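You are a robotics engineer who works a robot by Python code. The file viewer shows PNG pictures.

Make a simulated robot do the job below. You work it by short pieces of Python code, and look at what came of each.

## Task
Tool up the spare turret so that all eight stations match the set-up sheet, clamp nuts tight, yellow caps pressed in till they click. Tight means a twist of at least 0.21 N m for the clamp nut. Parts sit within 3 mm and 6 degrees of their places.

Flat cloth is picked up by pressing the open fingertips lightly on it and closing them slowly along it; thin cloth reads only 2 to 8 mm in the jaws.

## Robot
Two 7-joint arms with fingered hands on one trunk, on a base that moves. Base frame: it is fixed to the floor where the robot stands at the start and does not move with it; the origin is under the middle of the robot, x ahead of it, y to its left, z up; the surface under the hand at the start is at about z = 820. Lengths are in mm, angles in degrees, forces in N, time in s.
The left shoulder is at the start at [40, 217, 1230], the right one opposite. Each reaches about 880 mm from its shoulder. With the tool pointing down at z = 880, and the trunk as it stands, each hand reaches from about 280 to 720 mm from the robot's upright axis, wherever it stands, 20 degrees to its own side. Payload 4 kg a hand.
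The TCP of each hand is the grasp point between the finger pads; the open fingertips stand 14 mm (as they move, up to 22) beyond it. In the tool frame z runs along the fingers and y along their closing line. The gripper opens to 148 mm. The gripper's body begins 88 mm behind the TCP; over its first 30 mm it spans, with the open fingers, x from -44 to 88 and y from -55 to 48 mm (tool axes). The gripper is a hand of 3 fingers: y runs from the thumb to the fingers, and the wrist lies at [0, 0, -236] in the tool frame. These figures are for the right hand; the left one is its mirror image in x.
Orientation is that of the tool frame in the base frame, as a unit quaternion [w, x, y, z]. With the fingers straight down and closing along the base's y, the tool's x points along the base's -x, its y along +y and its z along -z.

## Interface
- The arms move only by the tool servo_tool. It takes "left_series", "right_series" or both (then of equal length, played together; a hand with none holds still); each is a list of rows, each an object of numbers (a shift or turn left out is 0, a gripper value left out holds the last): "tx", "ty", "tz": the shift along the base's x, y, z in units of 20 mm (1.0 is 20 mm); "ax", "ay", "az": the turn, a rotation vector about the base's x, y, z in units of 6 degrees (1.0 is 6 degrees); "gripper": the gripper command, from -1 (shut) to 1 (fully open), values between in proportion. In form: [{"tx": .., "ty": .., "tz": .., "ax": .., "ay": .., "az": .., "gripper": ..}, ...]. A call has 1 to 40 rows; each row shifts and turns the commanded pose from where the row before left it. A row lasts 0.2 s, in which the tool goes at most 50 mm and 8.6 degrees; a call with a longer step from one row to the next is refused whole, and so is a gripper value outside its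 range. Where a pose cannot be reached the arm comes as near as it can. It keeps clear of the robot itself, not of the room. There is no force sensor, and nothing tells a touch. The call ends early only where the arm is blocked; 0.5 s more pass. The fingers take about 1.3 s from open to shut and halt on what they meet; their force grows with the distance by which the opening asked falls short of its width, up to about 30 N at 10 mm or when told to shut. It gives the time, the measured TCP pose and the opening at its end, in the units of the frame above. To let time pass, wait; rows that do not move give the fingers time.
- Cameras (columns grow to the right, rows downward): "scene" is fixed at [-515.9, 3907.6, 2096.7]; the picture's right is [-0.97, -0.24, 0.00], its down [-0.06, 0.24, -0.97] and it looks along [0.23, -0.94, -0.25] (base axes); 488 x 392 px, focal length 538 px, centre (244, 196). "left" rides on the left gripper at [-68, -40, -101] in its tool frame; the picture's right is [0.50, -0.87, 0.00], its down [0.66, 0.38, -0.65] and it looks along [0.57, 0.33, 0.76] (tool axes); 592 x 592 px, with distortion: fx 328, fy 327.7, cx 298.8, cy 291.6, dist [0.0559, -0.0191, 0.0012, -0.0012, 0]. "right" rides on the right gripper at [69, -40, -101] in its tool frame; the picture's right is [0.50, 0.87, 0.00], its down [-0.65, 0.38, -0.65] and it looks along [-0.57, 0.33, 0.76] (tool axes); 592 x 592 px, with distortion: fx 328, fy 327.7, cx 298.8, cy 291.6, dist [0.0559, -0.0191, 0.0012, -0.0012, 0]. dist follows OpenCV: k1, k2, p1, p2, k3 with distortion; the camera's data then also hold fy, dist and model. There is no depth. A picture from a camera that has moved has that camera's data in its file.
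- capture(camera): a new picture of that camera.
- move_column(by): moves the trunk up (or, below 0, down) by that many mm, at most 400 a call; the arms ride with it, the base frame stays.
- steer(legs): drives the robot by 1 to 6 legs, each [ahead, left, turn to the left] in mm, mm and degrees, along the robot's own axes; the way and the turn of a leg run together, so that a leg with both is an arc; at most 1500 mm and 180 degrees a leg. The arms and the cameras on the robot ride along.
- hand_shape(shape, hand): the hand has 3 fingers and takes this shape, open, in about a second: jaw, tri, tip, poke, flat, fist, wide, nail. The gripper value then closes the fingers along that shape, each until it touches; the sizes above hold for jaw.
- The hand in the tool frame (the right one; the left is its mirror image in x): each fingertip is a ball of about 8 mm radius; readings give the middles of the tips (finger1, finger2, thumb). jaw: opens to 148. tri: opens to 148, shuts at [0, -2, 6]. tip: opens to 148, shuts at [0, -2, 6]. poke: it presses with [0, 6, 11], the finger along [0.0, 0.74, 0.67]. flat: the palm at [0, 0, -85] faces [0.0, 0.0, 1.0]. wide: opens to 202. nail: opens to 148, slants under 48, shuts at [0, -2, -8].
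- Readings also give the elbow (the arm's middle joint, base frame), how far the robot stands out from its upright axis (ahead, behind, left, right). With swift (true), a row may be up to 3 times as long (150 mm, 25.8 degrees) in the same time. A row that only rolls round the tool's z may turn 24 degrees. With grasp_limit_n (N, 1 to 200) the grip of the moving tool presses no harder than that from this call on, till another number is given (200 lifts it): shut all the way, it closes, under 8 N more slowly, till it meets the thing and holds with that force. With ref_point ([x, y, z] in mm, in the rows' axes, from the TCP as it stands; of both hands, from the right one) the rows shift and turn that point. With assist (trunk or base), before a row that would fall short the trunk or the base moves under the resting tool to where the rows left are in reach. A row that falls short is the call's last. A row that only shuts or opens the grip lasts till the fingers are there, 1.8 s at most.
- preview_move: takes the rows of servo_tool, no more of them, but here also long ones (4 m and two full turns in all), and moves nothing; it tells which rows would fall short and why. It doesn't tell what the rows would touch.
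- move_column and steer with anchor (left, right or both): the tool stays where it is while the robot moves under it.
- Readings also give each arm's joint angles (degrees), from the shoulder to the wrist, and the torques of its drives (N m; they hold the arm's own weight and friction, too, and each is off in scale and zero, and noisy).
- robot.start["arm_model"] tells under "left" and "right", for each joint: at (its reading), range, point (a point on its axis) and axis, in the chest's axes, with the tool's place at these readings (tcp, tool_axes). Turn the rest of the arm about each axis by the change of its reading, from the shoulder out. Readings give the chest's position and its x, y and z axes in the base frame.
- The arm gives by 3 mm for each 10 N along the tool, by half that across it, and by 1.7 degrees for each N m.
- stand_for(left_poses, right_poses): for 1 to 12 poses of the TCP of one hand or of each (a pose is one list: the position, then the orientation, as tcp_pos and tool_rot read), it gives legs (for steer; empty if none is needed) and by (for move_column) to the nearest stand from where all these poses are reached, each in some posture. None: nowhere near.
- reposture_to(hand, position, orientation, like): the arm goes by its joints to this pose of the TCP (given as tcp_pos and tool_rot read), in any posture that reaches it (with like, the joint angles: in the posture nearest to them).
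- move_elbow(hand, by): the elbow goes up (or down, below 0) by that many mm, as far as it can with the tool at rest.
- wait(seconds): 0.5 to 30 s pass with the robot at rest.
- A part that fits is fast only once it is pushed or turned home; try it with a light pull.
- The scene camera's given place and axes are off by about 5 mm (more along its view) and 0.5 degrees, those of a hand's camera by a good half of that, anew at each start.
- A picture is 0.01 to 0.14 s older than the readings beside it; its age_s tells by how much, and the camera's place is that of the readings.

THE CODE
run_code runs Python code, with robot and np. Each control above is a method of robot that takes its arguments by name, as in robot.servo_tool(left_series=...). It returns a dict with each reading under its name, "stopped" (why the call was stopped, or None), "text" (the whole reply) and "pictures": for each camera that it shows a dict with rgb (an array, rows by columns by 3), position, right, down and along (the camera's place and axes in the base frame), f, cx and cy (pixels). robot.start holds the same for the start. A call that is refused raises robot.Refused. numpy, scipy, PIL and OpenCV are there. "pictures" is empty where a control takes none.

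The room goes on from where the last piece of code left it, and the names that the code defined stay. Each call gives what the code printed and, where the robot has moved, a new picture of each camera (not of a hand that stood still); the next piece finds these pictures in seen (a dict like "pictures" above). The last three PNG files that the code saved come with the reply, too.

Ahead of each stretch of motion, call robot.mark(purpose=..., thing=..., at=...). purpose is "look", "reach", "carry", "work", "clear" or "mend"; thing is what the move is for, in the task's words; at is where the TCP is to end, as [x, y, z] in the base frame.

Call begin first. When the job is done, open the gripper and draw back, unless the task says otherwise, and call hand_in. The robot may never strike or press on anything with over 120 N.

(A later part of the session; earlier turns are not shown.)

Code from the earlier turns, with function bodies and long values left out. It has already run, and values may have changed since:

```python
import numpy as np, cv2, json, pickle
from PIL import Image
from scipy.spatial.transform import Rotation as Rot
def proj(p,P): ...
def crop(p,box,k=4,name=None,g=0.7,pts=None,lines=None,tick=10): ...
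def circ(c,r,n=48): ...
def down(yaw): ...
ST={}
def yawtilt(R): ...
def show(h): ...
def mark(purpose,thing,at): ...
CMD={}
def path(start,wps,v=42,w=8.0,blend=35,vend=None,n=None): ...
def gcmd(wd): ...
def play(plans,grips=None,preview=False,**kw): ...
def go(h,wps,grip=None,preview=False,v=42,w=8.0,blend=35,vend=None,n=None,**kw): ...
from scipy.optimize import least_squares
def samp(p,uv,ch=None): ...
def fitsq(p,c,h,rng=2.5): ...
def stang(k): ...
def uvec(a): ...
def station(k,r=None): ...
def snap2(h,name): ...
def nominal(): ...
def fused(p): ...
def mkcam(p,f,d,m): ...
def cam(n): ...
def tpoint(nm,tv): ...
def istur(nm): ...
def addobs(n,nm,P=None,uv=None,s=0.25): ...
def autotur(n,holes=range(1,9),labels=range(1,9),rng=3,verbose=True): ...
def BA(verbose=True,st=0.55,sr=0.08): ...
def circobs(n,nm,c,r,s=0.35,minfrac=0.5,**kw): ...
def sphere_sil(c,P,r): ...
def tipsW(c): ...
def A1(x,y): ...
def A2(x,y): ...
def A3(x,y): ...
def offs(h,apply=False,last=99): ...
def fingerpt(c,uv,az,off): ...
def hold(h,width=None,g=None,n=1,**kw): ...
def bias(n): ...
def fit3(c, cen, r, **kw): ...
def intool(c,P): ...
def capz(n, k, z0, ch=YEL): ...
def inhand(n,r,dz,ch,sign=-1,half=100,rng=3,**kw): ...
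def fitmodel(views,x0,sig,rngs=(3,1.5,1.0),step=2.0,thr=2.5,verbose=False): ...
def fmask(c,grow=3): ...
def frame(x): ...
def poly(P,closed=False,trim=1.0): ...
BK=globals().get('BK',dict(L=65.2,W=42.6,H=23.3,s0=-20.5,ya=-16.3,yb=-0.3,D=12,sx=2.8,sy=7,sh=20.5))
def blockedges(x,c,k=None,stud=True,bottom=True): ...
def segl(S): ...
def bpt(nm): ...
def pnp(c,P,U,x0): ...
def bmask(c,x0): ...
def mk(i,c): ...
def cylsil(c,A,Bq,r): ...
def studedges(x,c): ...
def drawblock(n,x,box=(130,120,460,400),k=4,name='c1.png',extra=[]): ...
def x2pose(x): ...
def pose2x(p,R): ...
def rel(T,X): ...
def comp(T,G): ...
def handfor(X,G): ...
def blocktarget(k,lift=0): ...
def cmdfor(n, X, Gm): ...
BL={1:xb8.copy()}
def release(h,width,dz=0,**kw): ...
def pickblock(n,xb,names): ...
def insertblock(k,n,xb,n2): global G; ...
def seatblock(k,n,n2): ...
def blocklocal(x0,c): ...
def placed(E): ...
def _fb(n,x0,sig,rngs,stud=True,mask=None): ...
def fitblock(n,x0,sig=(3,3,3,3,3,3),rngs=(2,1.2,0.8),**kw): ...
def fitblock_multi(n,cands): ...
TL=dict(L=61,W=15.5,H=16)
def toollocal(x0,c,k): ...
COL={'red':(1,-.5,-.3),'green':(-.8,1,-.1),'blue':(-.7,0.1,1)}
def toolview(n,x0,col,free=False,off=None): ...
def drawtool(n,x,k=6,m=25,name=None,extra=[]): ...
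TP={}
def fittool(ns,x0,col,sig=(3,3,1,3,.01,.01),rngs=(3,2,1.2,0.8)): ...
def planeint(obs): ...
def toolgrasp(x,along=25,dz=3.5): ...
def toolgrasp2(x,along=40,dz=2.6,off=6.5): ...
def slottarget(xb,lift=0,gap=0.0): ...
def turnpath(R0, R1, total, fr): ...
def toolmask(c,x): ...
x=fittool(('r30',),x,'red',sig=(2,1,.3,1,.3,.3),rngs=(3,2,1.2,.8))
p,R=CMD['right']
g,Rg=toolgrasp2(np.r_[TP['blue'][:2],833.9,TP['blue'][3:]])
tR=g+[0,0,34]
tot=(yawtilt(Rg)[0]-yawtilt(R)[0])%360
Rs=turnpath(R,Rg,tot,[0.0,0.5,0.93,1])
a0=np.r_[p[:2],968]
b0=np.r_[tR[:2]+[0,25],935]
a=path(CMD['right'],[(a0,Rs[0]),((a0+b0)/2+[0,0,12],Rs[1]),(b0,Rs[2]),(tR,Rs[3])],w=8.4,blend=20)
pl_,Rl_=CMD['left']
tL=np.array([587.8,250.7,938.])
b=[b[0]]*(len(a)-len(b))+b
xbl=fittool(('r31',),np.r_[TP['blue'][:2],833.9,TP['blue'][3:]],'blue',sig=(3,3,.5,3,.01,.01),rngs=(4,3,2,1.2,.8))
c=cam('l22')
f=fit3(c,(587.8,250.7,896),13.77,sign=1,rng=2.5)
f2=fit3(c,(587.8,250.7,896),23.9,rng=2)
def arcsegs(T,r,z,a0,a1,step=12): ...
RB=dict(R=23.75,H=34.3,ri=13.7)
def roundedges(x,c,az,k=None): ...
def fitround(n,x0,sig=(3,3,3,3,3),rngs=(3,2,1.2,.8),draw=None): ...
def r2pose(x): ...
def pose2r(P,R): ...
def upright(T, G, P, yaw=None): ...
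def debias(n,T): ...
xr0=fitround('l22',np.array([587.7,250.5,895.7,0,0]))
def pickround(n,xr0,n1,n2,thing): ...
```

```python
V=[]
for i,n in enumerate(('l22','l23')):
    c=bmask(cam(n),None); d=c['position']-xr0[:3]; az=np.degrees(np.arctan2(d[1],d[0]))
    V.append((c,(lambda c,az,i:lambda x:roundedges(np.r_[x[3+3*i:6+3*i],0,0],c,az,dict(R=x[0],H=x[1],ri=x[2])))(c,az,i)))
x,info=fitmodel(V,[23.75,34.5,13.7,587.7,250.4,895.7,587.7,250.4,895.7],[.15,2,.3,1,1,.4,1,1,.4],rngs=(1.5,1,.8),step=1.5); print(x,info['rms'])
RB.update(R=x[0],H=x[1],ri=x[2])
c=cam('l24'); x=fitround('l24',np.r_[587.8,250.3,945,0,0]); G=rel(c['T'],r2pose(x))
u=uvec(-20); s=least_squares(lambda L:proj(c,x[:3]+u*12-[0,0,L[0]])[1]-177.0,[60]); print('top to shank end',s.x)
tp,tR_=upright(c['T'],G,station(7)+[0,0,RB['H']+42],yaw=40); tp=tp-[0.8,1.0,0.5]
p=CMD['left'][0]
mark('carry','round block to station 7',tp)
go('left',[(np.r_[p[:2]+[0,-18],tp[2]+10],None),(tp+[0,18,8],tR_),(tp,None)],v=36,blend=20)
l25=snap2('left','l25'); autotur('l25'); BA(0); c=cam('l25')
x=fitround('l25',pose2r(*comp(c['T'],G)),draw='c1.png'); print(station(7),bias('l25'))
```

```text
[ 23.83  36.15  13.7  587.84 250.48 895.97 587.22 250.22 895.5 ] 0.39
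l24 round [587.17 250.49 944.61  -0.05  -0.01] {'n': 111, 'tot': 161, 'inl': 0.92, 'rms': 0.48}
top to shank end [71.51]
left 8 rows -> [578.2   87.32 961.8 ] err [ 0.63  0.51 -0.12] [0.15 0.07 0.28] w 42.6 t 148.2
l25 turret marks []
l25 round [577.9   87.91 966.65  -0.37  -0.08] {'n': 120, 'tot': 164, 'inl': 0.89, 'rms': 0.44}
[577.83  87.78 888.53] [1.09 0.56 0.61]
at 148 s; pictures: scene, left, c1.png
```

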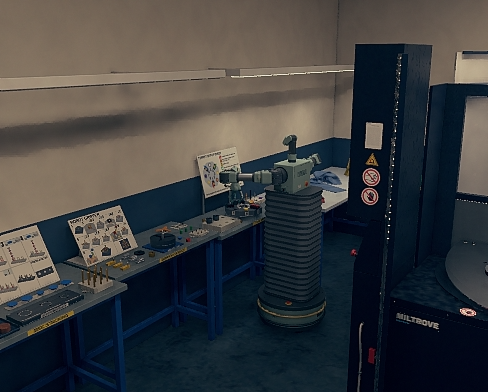

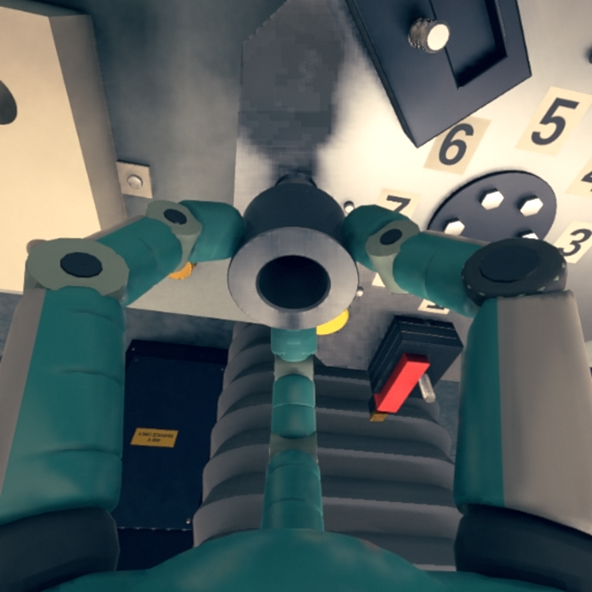

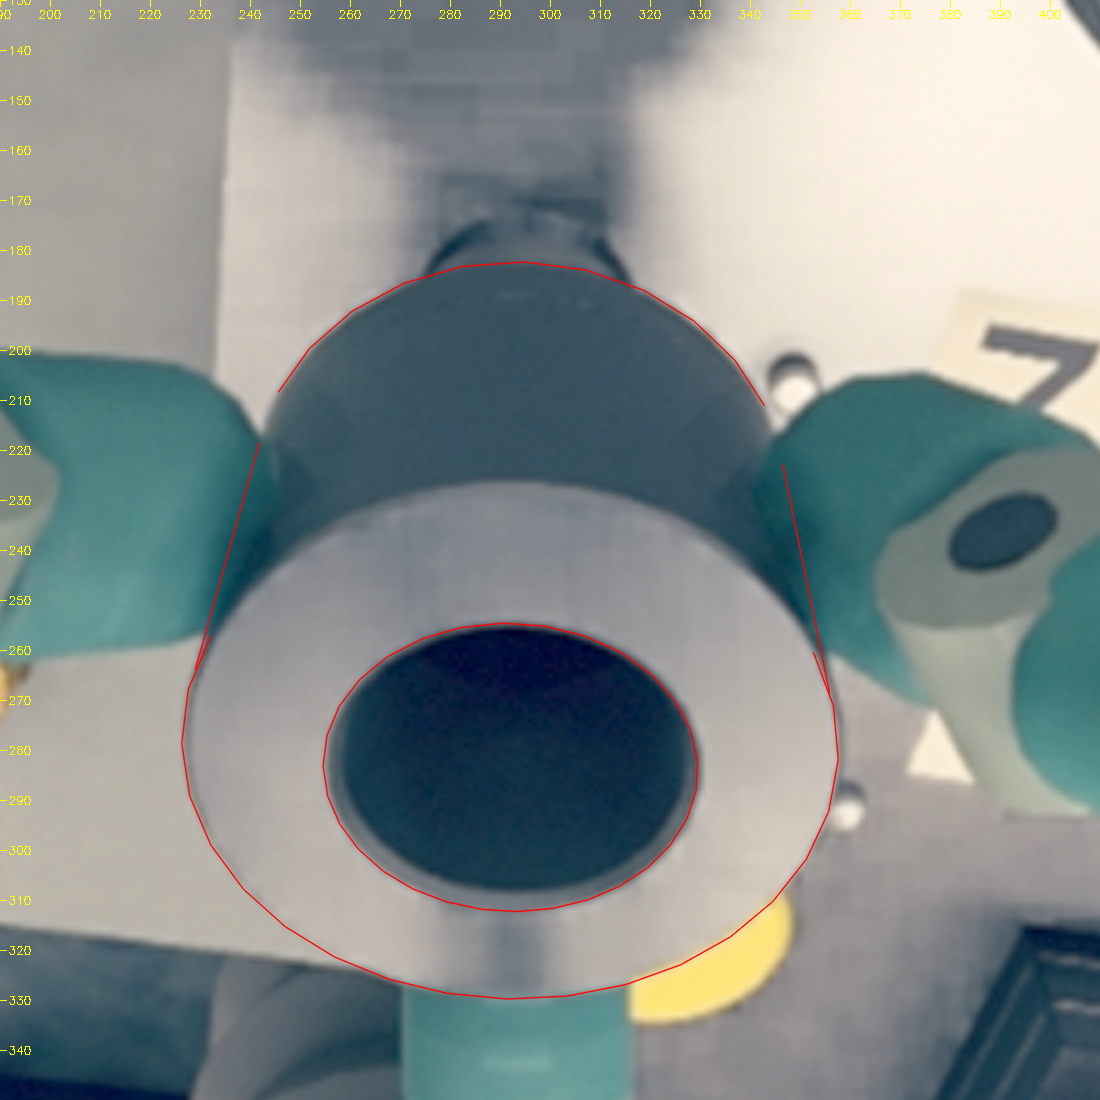

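```python
def seatround(k,n,x,n2,n3):
    global G
    c=cam(n); G=rel(c['T'],r2pose(np.r_[x[:3],x[3:]*0.5]))
    W=lambda l:debias(n,upright(c['T'],G,station(k)+[0,0,RB['H']+l]))
    mark('carry','round block into station %d'%k,W(-3)[0])
    go('left',[W(39),W(22)],v=7,w=3,blend=0,vend=0.8)
    snap2('left',n2); b=bias(n2)-bias(n); print('lag',b)
    if b[2]>2.2: print('resisting'); return None
    go('left',[W(-3.5)],v=9,vend=0.4)
    q=snap2('left',n3); cm=q['cmd']; q['cmd']=None; autotur(n3); BA(0); c3=cam(n3)
    x=fitround(n3,pose2r(*comp(c3['T'],G)),draw='c1.png'); print('place',station(k)+[0,0,RB['H']],'T-cmd',c3['T'][0]-cm[0])
    return x
RBP={}
RBP[7]=seatround(7,'l25',x,'l26','l27')
```

```text
left 4 rows -> [579.03  88.26 942.4 ] err [1.53 1.56 0.45] [-0.19  0.07  0.17] w 42.5 t 150.2
lag [-0.04  0.35 -0.4 ]
left 5 rows -> [579.2   87.79 919.4 ] err [1.7  1.09 2.95] [-0.19  0.07  0.17] w 42.5 t 151.5
l27 turret marks ['L8']
l27 round [577.54  88.07 924.1   -0.14  -0.39] {'n': 92, 'tot': 164, 'inl': 0.95, 'rms': 0.38}
place [577.83  87.79 924.65] T-cmd [1.2  1.   3.19]
at 152 s; pictures: scene, left, c1.png
```

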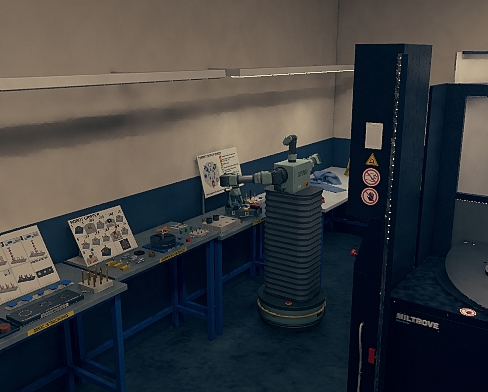

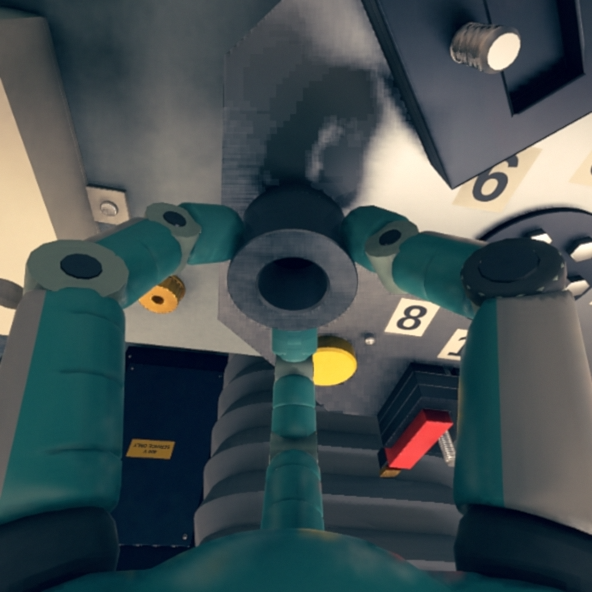

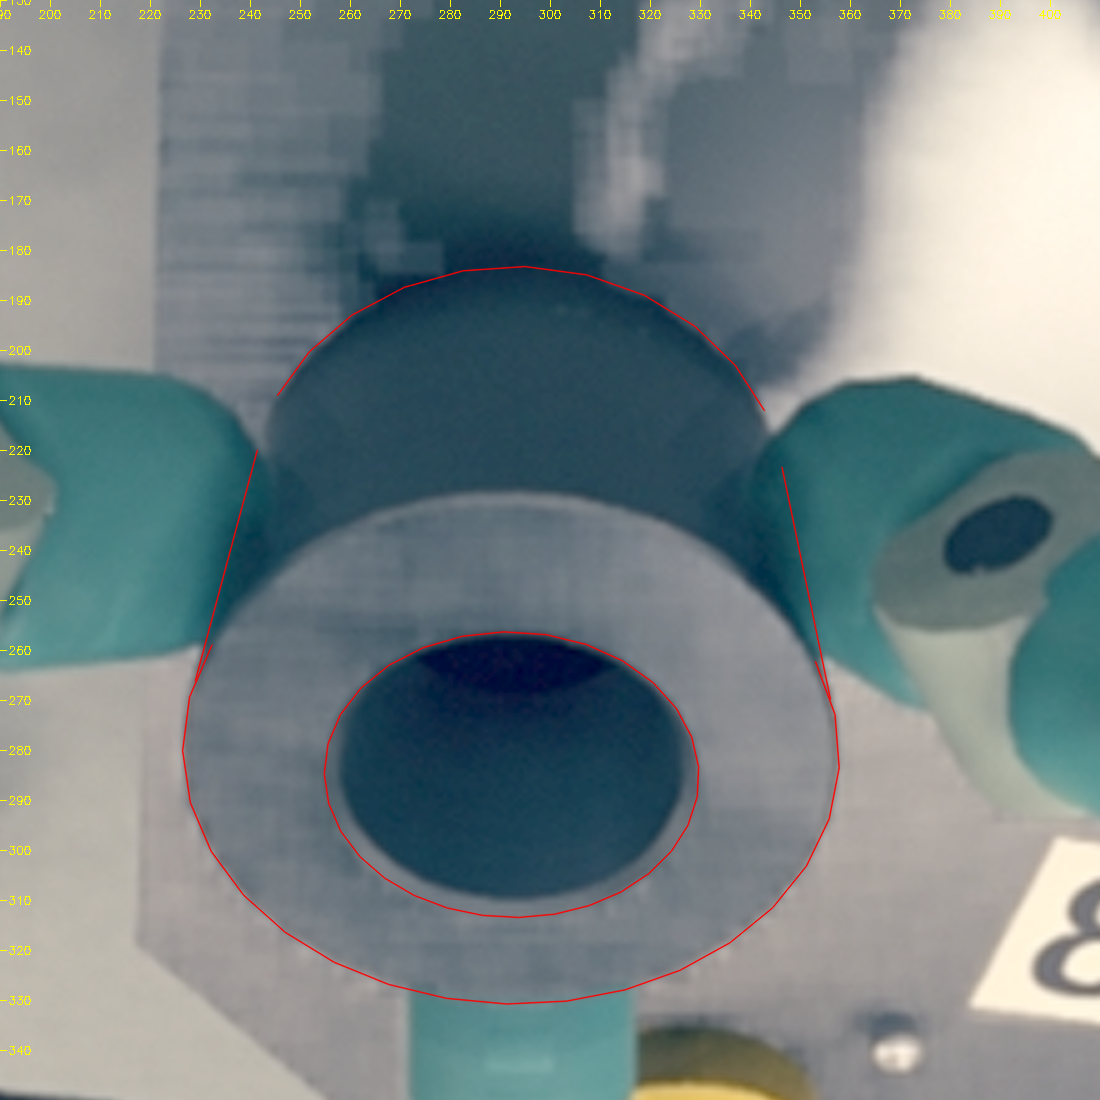

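```python
p,R=CMD['left']
mark('clear','round block at station 7',p+[0,0,45])
release('left',64,dz=2.5,grasp_limit_n=200)
p,R=CMD['left']; tL=np.array([587.2,333.8,937.])
a=path(CMD['left'],[(np.r_[p[:2],965],None),(tL+[0,-15,22],down(100)),(tL,None)],v=42,blend=20)
g,Rg=toolgrasp2(xbl,dz=3.5); t=g-bias('r31')
b=path(CMD['right'],[(t+[0,0,18],Rg),(t,None)],v=14,blend=5); b=[b[0]]*(len(a)-len(b))+b
mark('reach','blue tool (right hand); round block for station 5 (left hand)',t)
play({'left':a,'right':b})
l28=snap2('left','l28')
hold('right',g=-1,grasp_limit_n=16)
r32=snap2('right','r32'); c=cam('r32')
x=fittool(('r32',),xbl,'blue',sig=(2,2,1,2,2,2),rngs=(3,2,1.2,.8)); print(intool(c,frame(x)((40,0,0))),c['tips'].tolist())
G0=rel(c['T'],x2pose(x)); p=CMD['right'][0]
mark('carry','blue tool to station 6',p+[0,0,30])
go('right',[(p+[0,0,30],None)],v=14,vend=0.8)
r33=snap2('right','r33'); c=cam('r33')
x=fittool(('r33',),pose2x(*comp(c['T'],G0)),'blue',sig=(2,2,2,2,3,3),rngs=(3,2,1.2,.8)); print(intool(c,frame(x)((40,0,0))),c['tips'].tolist(),ST['right_gripper_width'])
drawtool('r33',x,m=50,name='c1.png',extra=[frame(x)(circ((23.5,14.5,z),4)) for z in(-4,12)])
```

```text
left 1 rows -> [578.17  88.59 920.2 ] err [0.67 1.89 1.25] [-0.07 -0.12  0.28] w 48.8 t 152.3
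left grip -> 63.3 [[-33.7, 20.3, 5.7], [34.0, 20.8, 6.2], [0.1, -39.8, 5.8]] None t 152.8
left 11 rows -> [587.92 334.88 937.1 ] err [0.72 1.08 0.1 ] [0.   0.   0.18] w 63.6 t 156.3
right 11 rows -> [ 457.01 -492.81  837.1 ] err [0.92 1.19 0.37] [0.02 0.16 0.1 ] w 38.7 t 156.3
right grip -> 20.8 [[16.9, 9.3, 6.2], [-10.8, 8.0, 6.5], [0.5, -21.2, 6.1]] None t 157.7
blue ('r32',) [ 427.3  -523.04  832.71   53.87   -0.52    1.58] {'n': 116, 'tot': 159, 'inl': 0.91, 'rms': 0.48}
[-0.65 -6.38  5.65] [[16.9, 9.3, 6.2], [-10.8, 8.0, 6.5], [0.5, -21.2, 6.1]]
right 4 rows -> [ 458.52 -494.61  868.2 ] err [ 2.43 -0.6   1.47] [0.09 0.07 0.1 ] w 18.8 t 159.1
blue ('r33',) [ 429.16 -523.19  863.2    56.02   -0.04    0.42] {'n': 100, 'tot': 159, 'inl': 0.95, 'rms': 0.36}
[ 0.12 -7.26  4.83] [[7.1, 6.2, 3.0], [-5.2, 5.6, 3.8], [0.3, -20.8, 4.6]] 18.8
at 159 s; pictures: scene, right, left, c1.png
```

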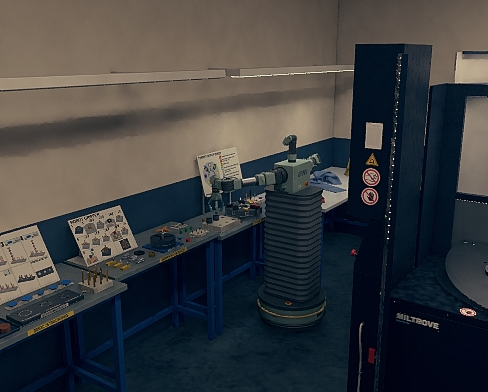

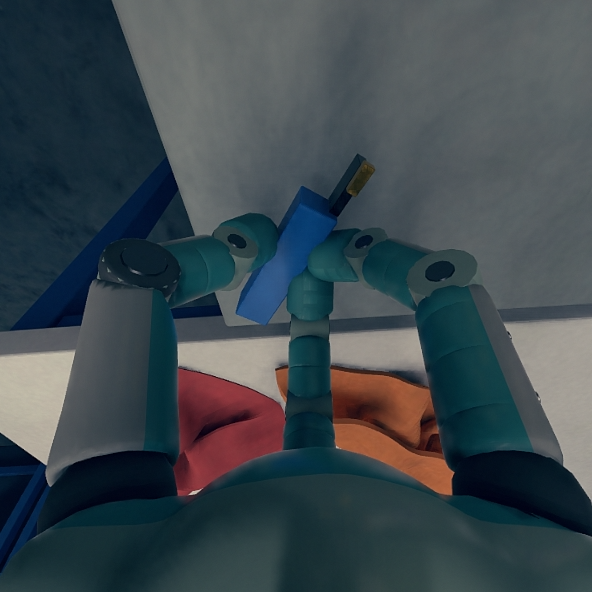

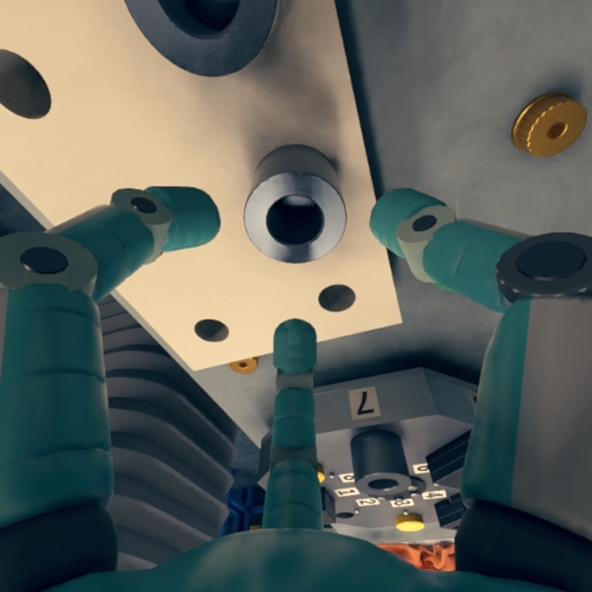

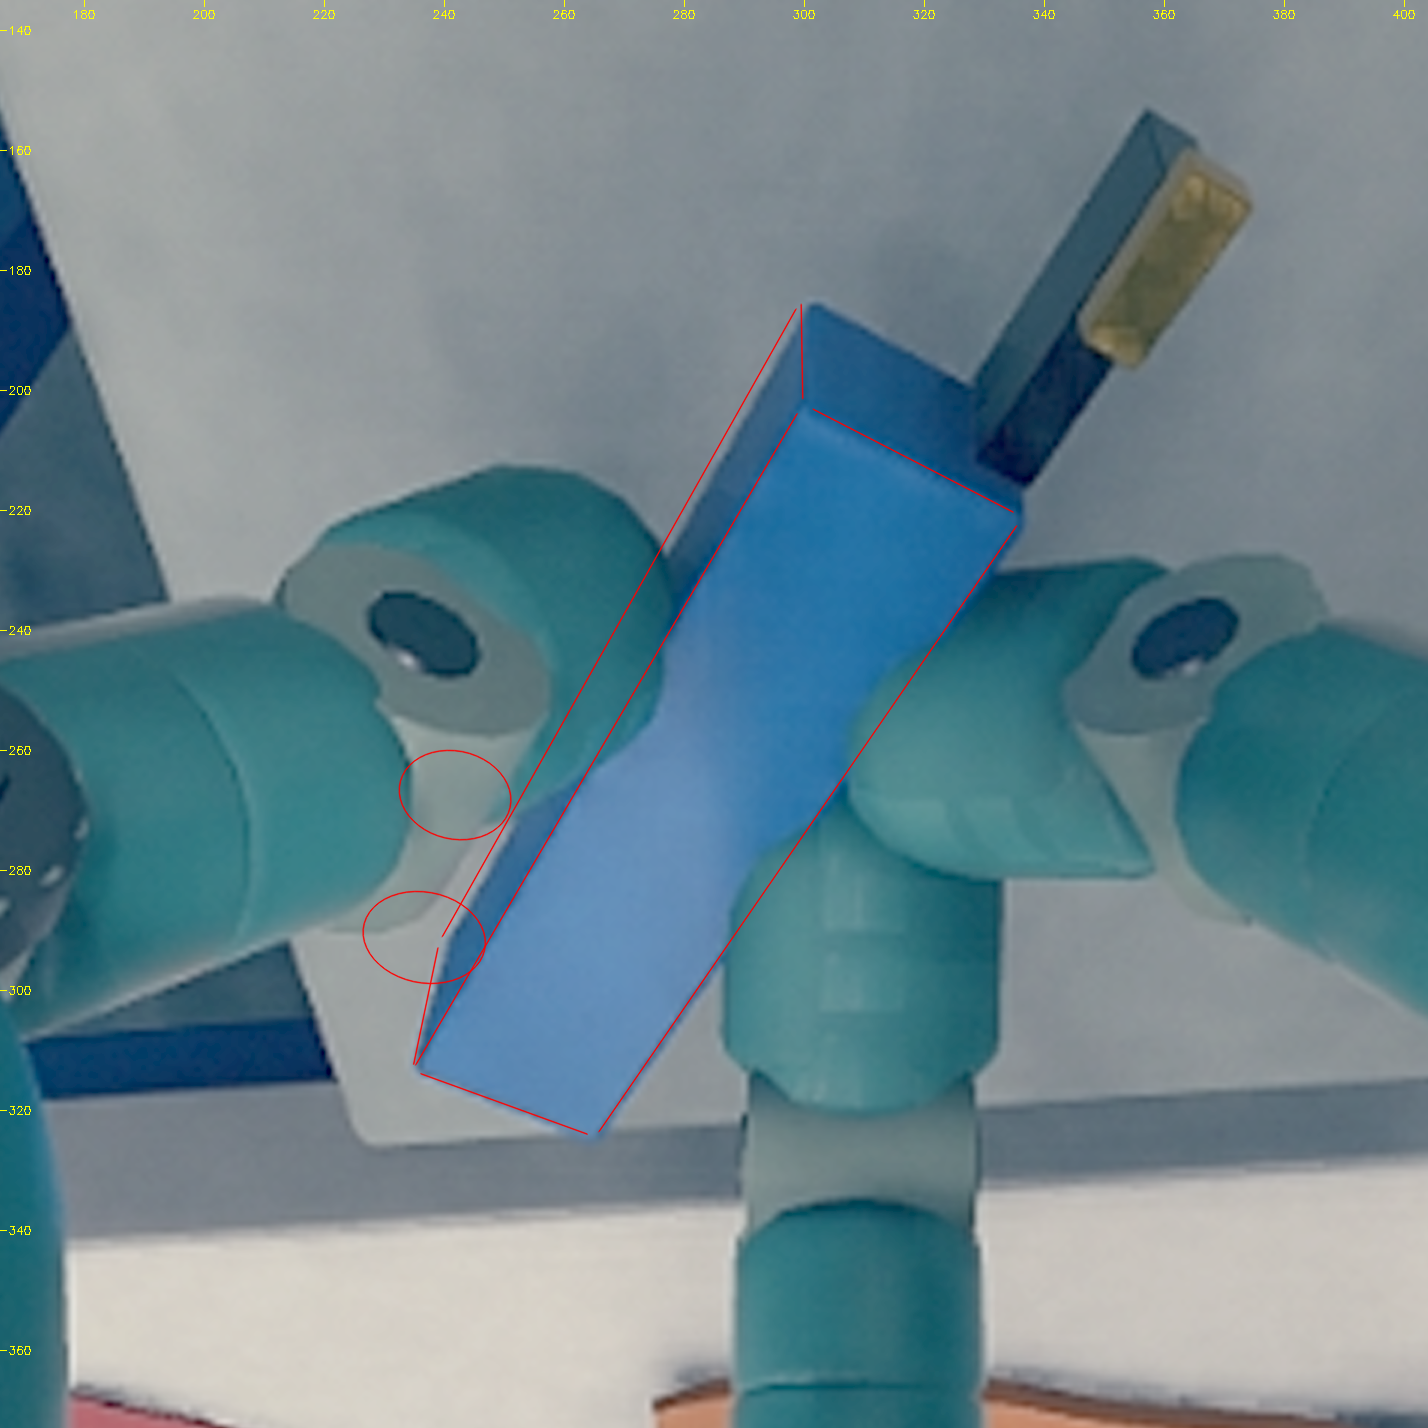

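```python
def toollocal(x0,c,k):
    L,w,H=k['L'],k['W']/2,k['H']; T=frame(x0); o=T([0,0,0]);M=np.array([T(e)-o for e in np.eye(3)]); cl=M@(c['position']-o)
    return lambda L,w,H: np.array(poly([(L,w,0),(0,w,0),(0,-w,0),(L,-w,0)],True,0.7)
      +(poly([(0,w,0),(0,w,-H),(L,w,-H),(L,w,0)],False,0.7) if cl[1]>w+8 else [])
      +(poly([(0,-w,0),(0,-w,-H),(L,-w,-H),(L,-w,0)],False,0.7) if cl[1]<-w-8 else [])
      +(poly([(0,w,0),(0,w,-H),(0,-w,-H),(0,-w,0)],False,0.7) if cl[0]<-8 else []))
COL['blue']=(-1,0,0.8); COL['lum']=None
def fittool(ns,x0,col,sig=(3,3,1,3,.01,.01),rngs=(3,2,1.2,0.8),lum=True):
    V=[toolview(n,x0,col) for n in ns]+([toolview(n,x0,'lum') for n in ns] if lum else [])
    x,info=fitmodel(V,x0,sig,rngs=rngs,step=1.5); print(col,ns,x,{k:v for k,v in info.items() if k!='sd'}); return x
for d in ([0,0,0,0,0,0],[0,0,1,0,-3,0]):
    x1=fittool(('r33',),x+d,'blue',sig=(2,2,2,2,3,3),rngs=(2,1.2,.8)); print(intool(c,frame(x1)((40,0,0))))
x=x1; drawtool('r33',x,m=30,name='c1.png')
G=rel(c['T'],x2pose(x)); p,R=CMD['right']
BL[6]=np.r_[657.1,50.8,912.4,45.1,0,0]
tp,tR_=handfor(slottarget(BL[6],33,1.5),G); print(tp,yawtilt(tR_))
a=np.r_[p[:2]+[12,40],tp[2]+8]; b=tp+[-8,-20,8]
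wps=[(a,None),(b,tR_),(tp,None)]
go('right',wps,preview=True)
```

```text
blue ('r33',) [ 429.54 -522.3   864.51   56.28   -2.4    -0.3 ] {'n': 200, 'tot': 318, 'inl': 0.85, 'rms': 0.51}
[ 1.06 -7.66  3.03]
blue ('r33',) [ 429.55 -522.26  864.54   56.29   -2.44   -0.34] {'n': 200, 'tot': 318, 'inl': 0.85, 'rms': 0.51}
[ 1.09 -7.68  2.97]
[681.29  53.41 955.53] (-136.4, array([-2.1,  1.6]))
18 rows; every row is in reach
right fingertips at the last pose, as now bent (base frame): [[668.0, -185.0, 952.0], [657.0, -190.0, 951.0], [651.0, -163.0, 952.0]]
at 159 s; pictures: scene, c1.png
```

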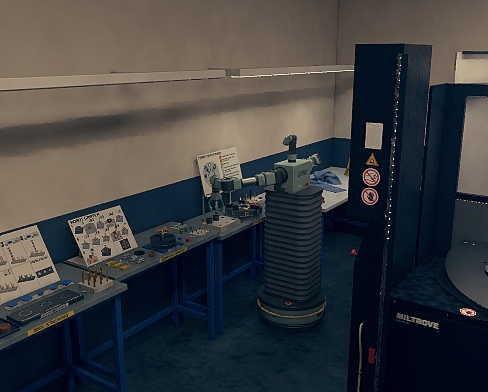

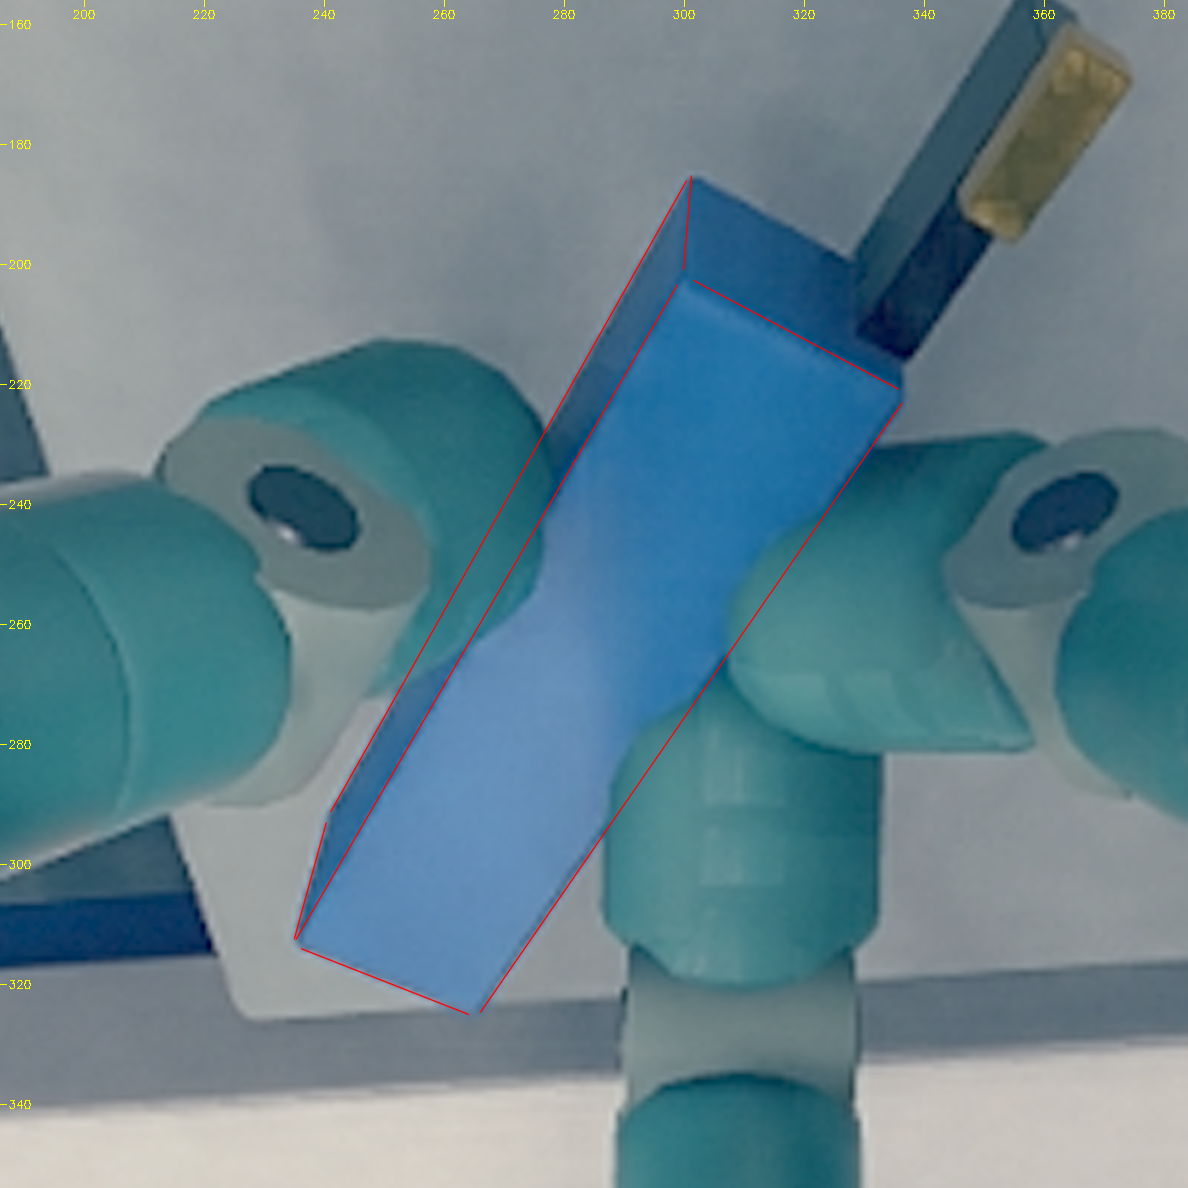

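```python
mark('carry','blue tool to station 6',tp)
go('right',wps,v=42)
def toolcheck(h,n,col,k,G,lift,gap,stud=False,draw=True,sig=(2,2,2,2,3,3),rngs=(3,2,1.2,.8)):
    snap2(h,n); autotur(n); BA(0); c=cam(n); x0=pose2x(*comp(c['T'],G))
    x=fittool((n,),x0,col,sig=sig,rngs=rngs)
    xb=fitblock(n,BL[k],sig=(1,1,.2,.5,.05,.05),rngs=(1.5,1.0,.8),stud=stud,mask=toolmask(c,x))
    P,R=x2pose(np.r_[xb[:4],0,0]); T=frame(x)
    loc=lambda q:R.inv().apply(q-P)-[BK['s0'],(BK['ya']+BK['yb'])/2,-8.1]
    print('pred',x0,'| bottom rear in slot',loc(T((0,0,-TL['H']))),'at mouth',loc(T((54,0,-TL['H']))),'bias',bias(n),'tcp above block',c['T'][0][2]-xb[2])
    if draw: crop(c,(160,100,440,380),5,'c1.png',g=0.5,lines=list(frame(x)(toollocal(x,c,TL)(TL['L'],TL['W']/2,TL['H'])))+list(frame(xb)(blocklocal(xb,c))))
    return x,xb,rel(c['T'],x2pose(x))
x,xb,G=toolcheck('right','r34','blue',6,G,33,1.5); show('right')
```

```text
right 18 rows -> [682.79  53.77 955.4 ] err [ 1.5   0.36 -0.13] [ 0.12  0.21 -0.04] w 19.0 t 164.1
r34 turret marks ['H5', 'L3', 'L4']
blue ('r34',) [648.78  31.31 952.74  45.36   0.77   0.68] {'n': 203, 'tot': 318, 'inl': 0.77, 'rms': 0.59}
r34 block [656.75  49.76 912.36  45.21  -0.    -0.01] {'n': 66, 'tot': 257, 'inl': 0.79, 'rms': 0.47}
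pred [649.21  30.97 952.72  45.12   0.15   0.08] | bottom rear in slot [ 2.4   0.39 32.88] at mouth [56.39  0.54 32.23] bias [ 0.75 -0.48 -0.26] tcp above block 42.90524860208336
right pos [682.79  53.77 955.4 ] yaw,tilt (-136.5, array([-2.3,  1.7])) w 19.0 J [91.8, -6.4, -103.5, 50.9, -106.4, 96.1, -106.8] stop None t 164.1
at 164 s; pictures: scene, right, c1.png
```

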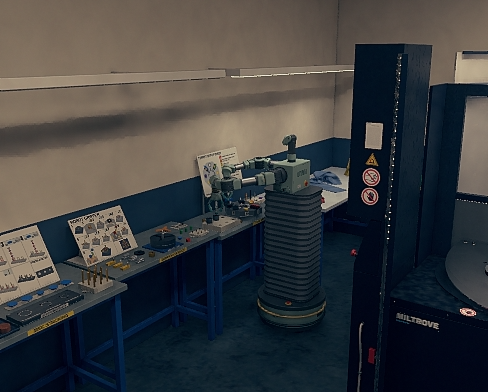

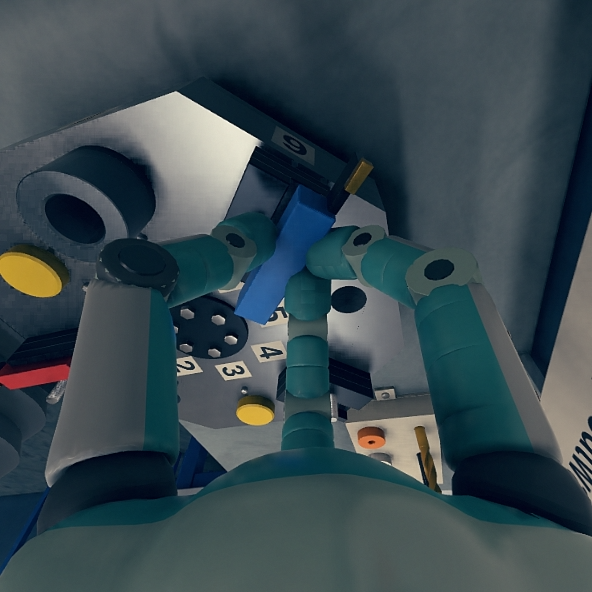

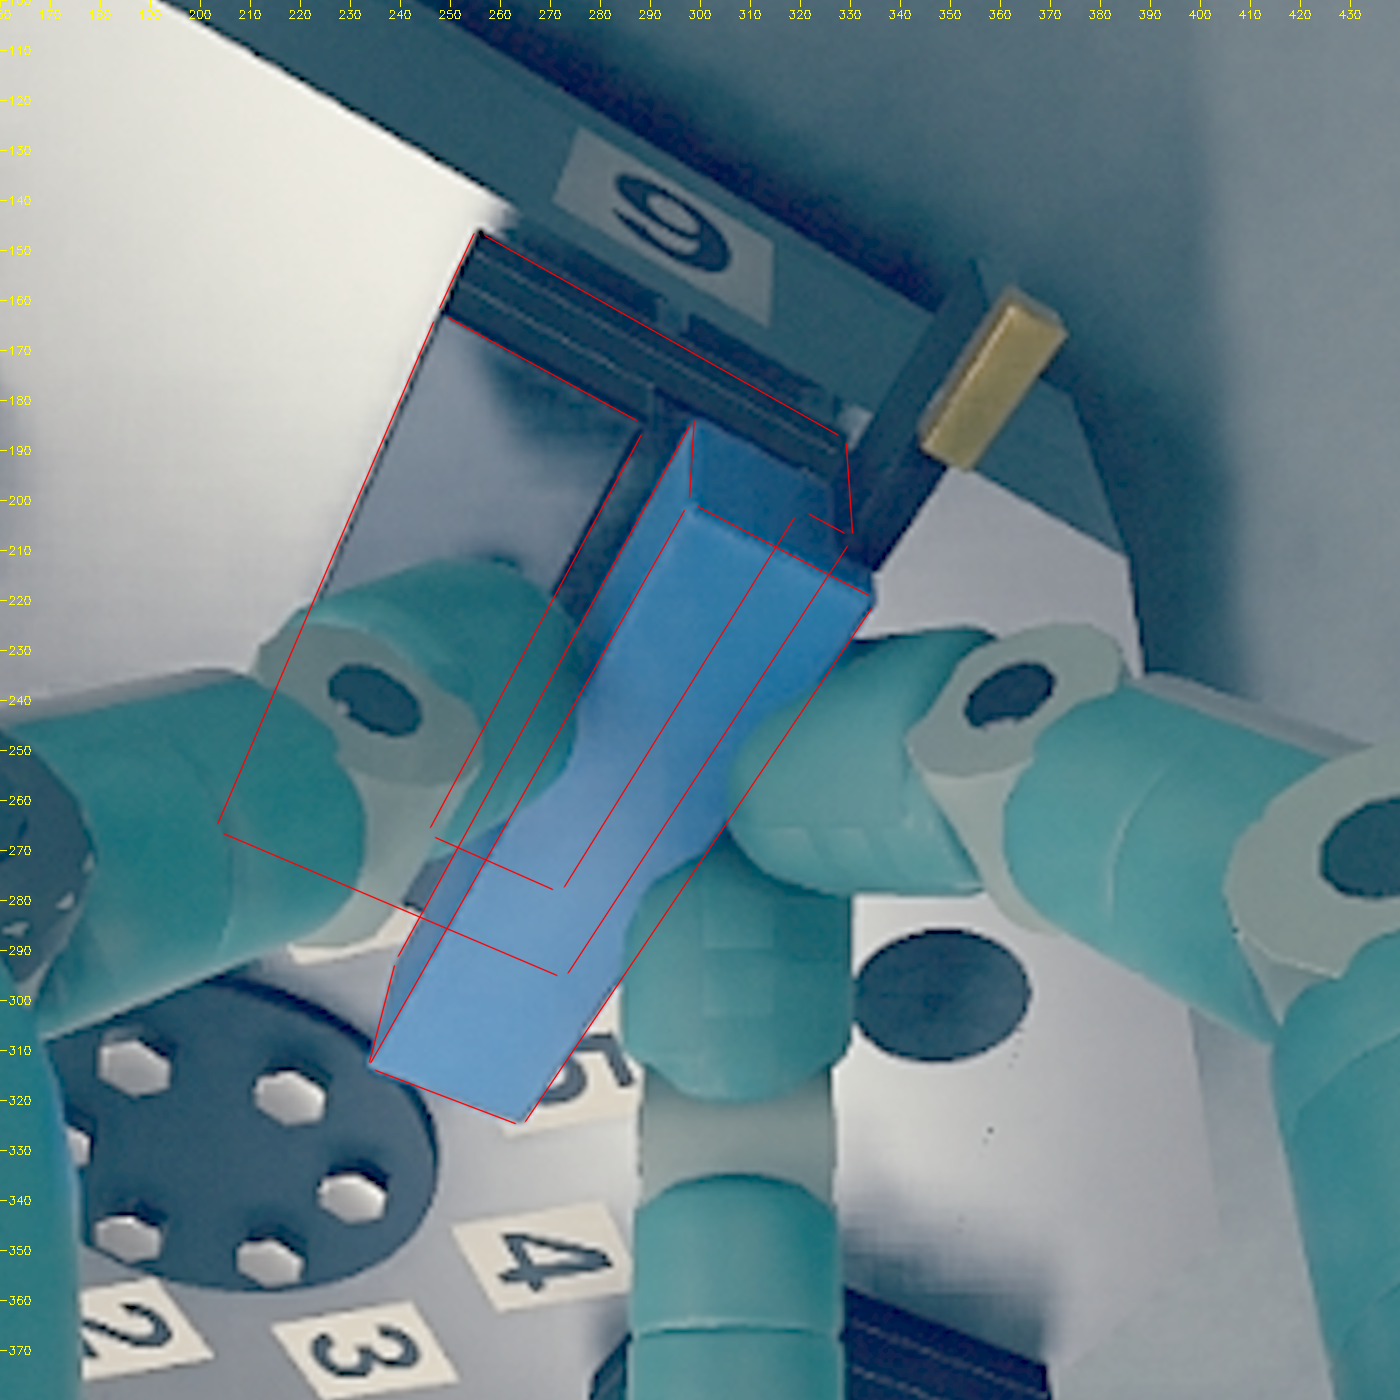

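```python
BL[6]=np.r_[656.9,50.15,912.4,45.15,0,0]
w1=cmdfor('r34',slottarget(BL[6],27,1.3),G); w2=cmdfor('r34',slottarget(BL[6],10.8,1.3),G)
mark('carry','blue tool into the slot of station 6',w2[0])
go('right',[w1,w2],v=9,w=3,blend=0)
x,xb,G=toolcheck('right','r35','blue',6,G,10.8,1.3,sig=(1,1,1,1,1,1),rngs=(1.5,1.2,.8))
```

```text
right 5 rows -> [681.8   51.81 934.3 ] err [ 1.12 -0.83  0.23] [0.02 0.2  0.16] w 19.0 t 165.7
r35 turret marks ['H5', 'L3', 'L4']
blue ('r35',) [648.3   30.91 931.48  45.44  -0.11  -0.62] {'n': 200, 'tot': 318, 'inl': 0.67, 'rms': 0.67}
r35 block [656.93  49.76 912.2   45.37  -0.    -0.03] {'n': 57, 'tot': 257, 'inl': 0.98, 'rms': 0.32}
pred [648.02  30.45 931.02  45.31  -0.02   0.01] | bottom rear in slot [ 1.99  0.4  11.77] at mouth [55.99  0.46 12.35] bias [ 0.58 -0.6   0.05] tcp above block 21.914650749104567
at 166 s; pictures: scene, right, c1.png
```

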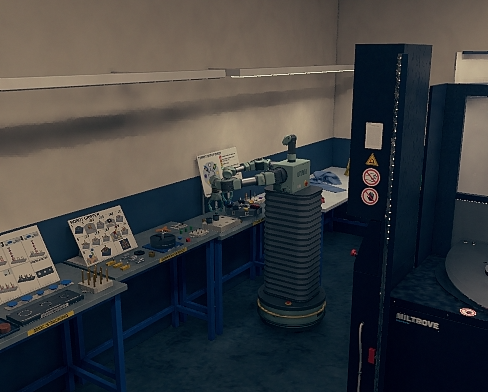

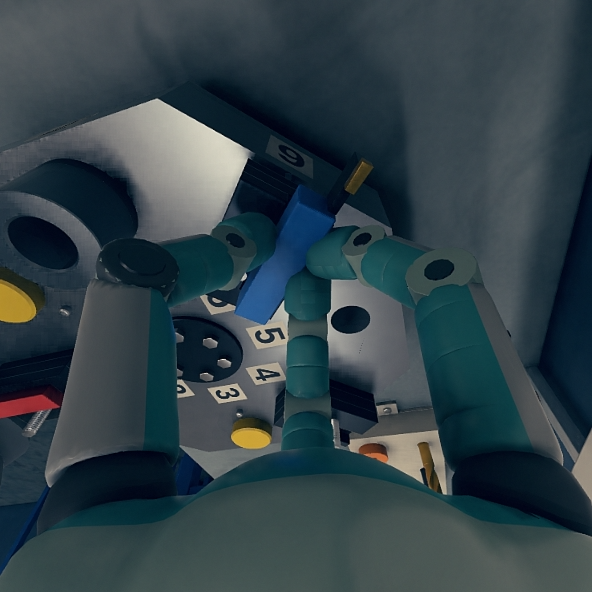

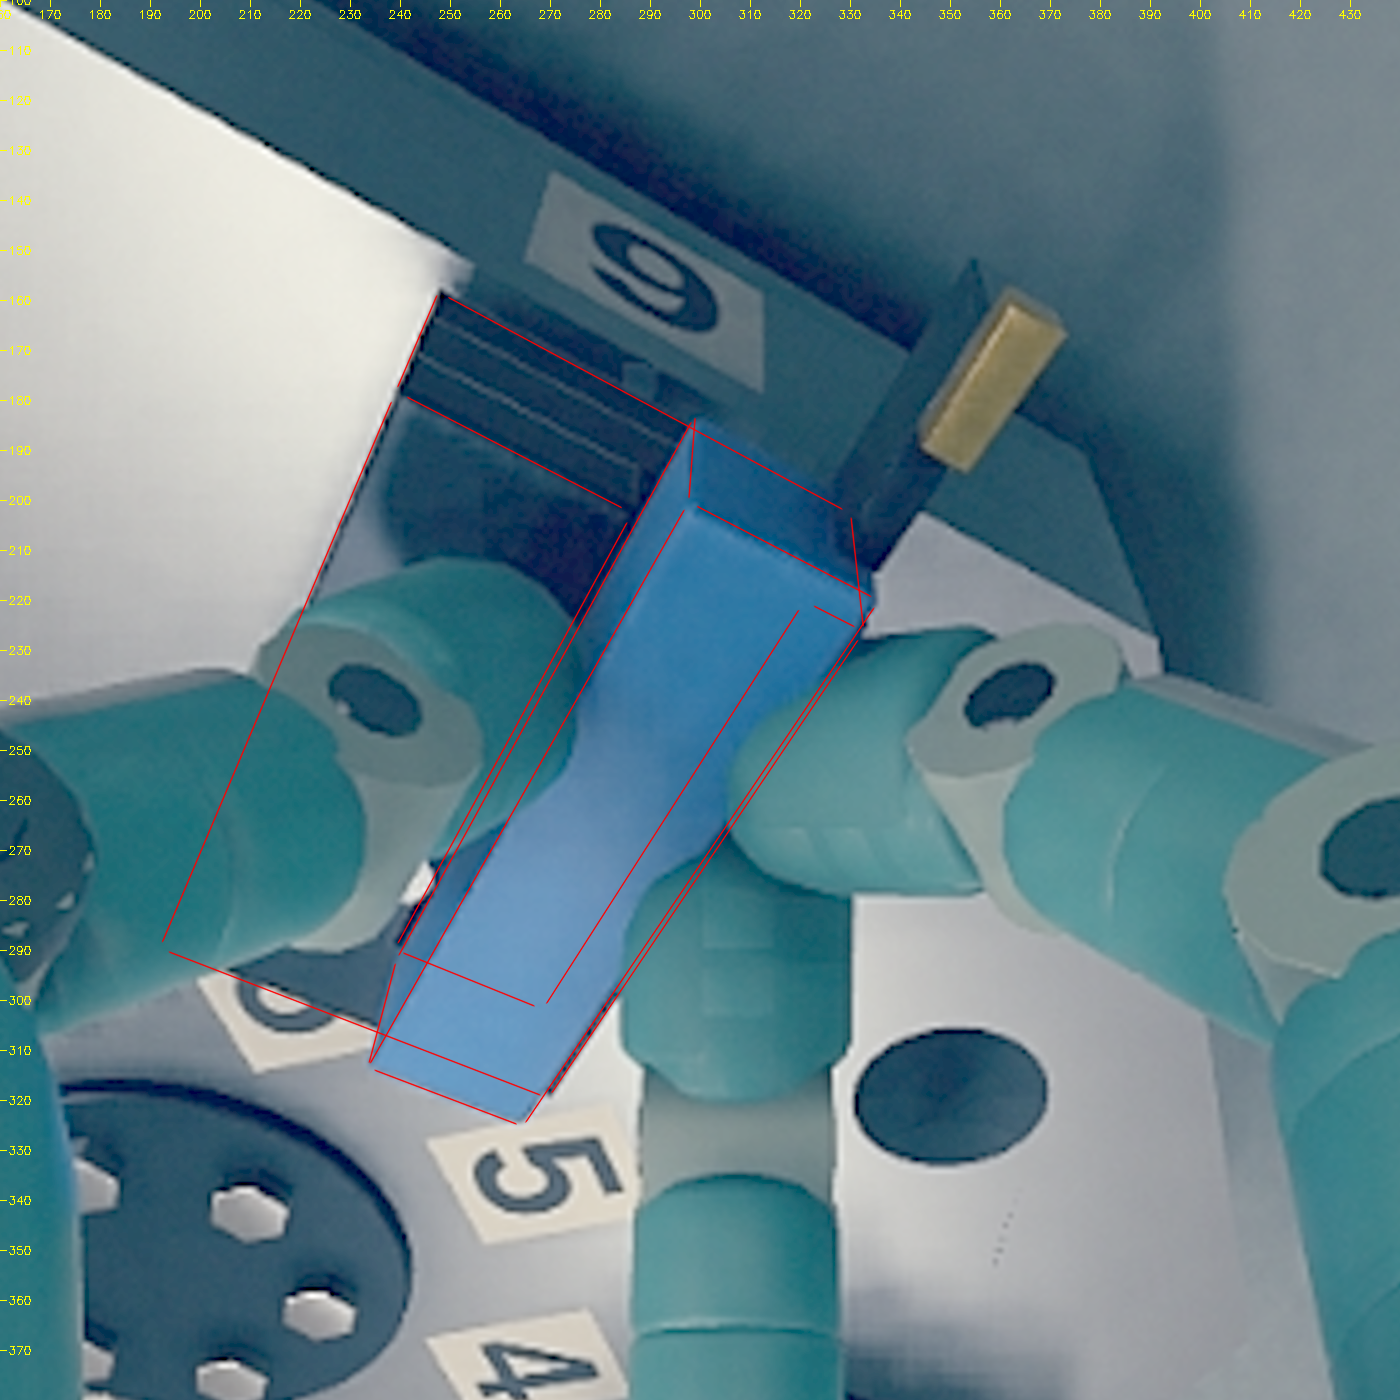

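```python
p,R=CMD['right']; o=uvec(BL[6][3]); l=uvec(BL[6][3]+90)
q1=p-0.35*l-0.3*o+[0,0,-2.0]; q2=q1+[0,0,-4.2]; q3=q2-2.1*o
play({'right':[(p,R),(q1,R),((q1+q2)/2,R),(q2,R),(q2,R),(q3,R)]})
x,xb,G2=toolcheck('right','r36','blue',6,G,5,0,sig=(1,1,1,1,1,1),rngs=(1.5,1.2,.8))
```

```text
right 5 rows -> [680.86  52.33 930.5 ] err [1.64 1.63 2.63] [0.02 0.2  0.27] w 19.8 t 167.0
r36 turret marks ['H5', 'L3', 'L4']
blue ('r36',) [647.32  29.97 927.24  45.43   1.07   0.35] {'n': 195, 'tot': 318, 'inl': 0.78, 'rms': 0.56}
r36 block [657.02  49.7  912.13  45.52  -0.01  -0.04] {'n': 68, 'tot': 257, 'inl': 0.99, 'rms': 0.3}
pred [647.31  30.23 926.94  45.44  -0.04  -0.67] | bottom rear in slot [0.34 0.91 7.61] at mouth [54.33  0.83  7.27] bias [1.03 0.67 1.74] tcp above block 17.475455998836424
at 167 s; pictures: scene, right, c1.png
```

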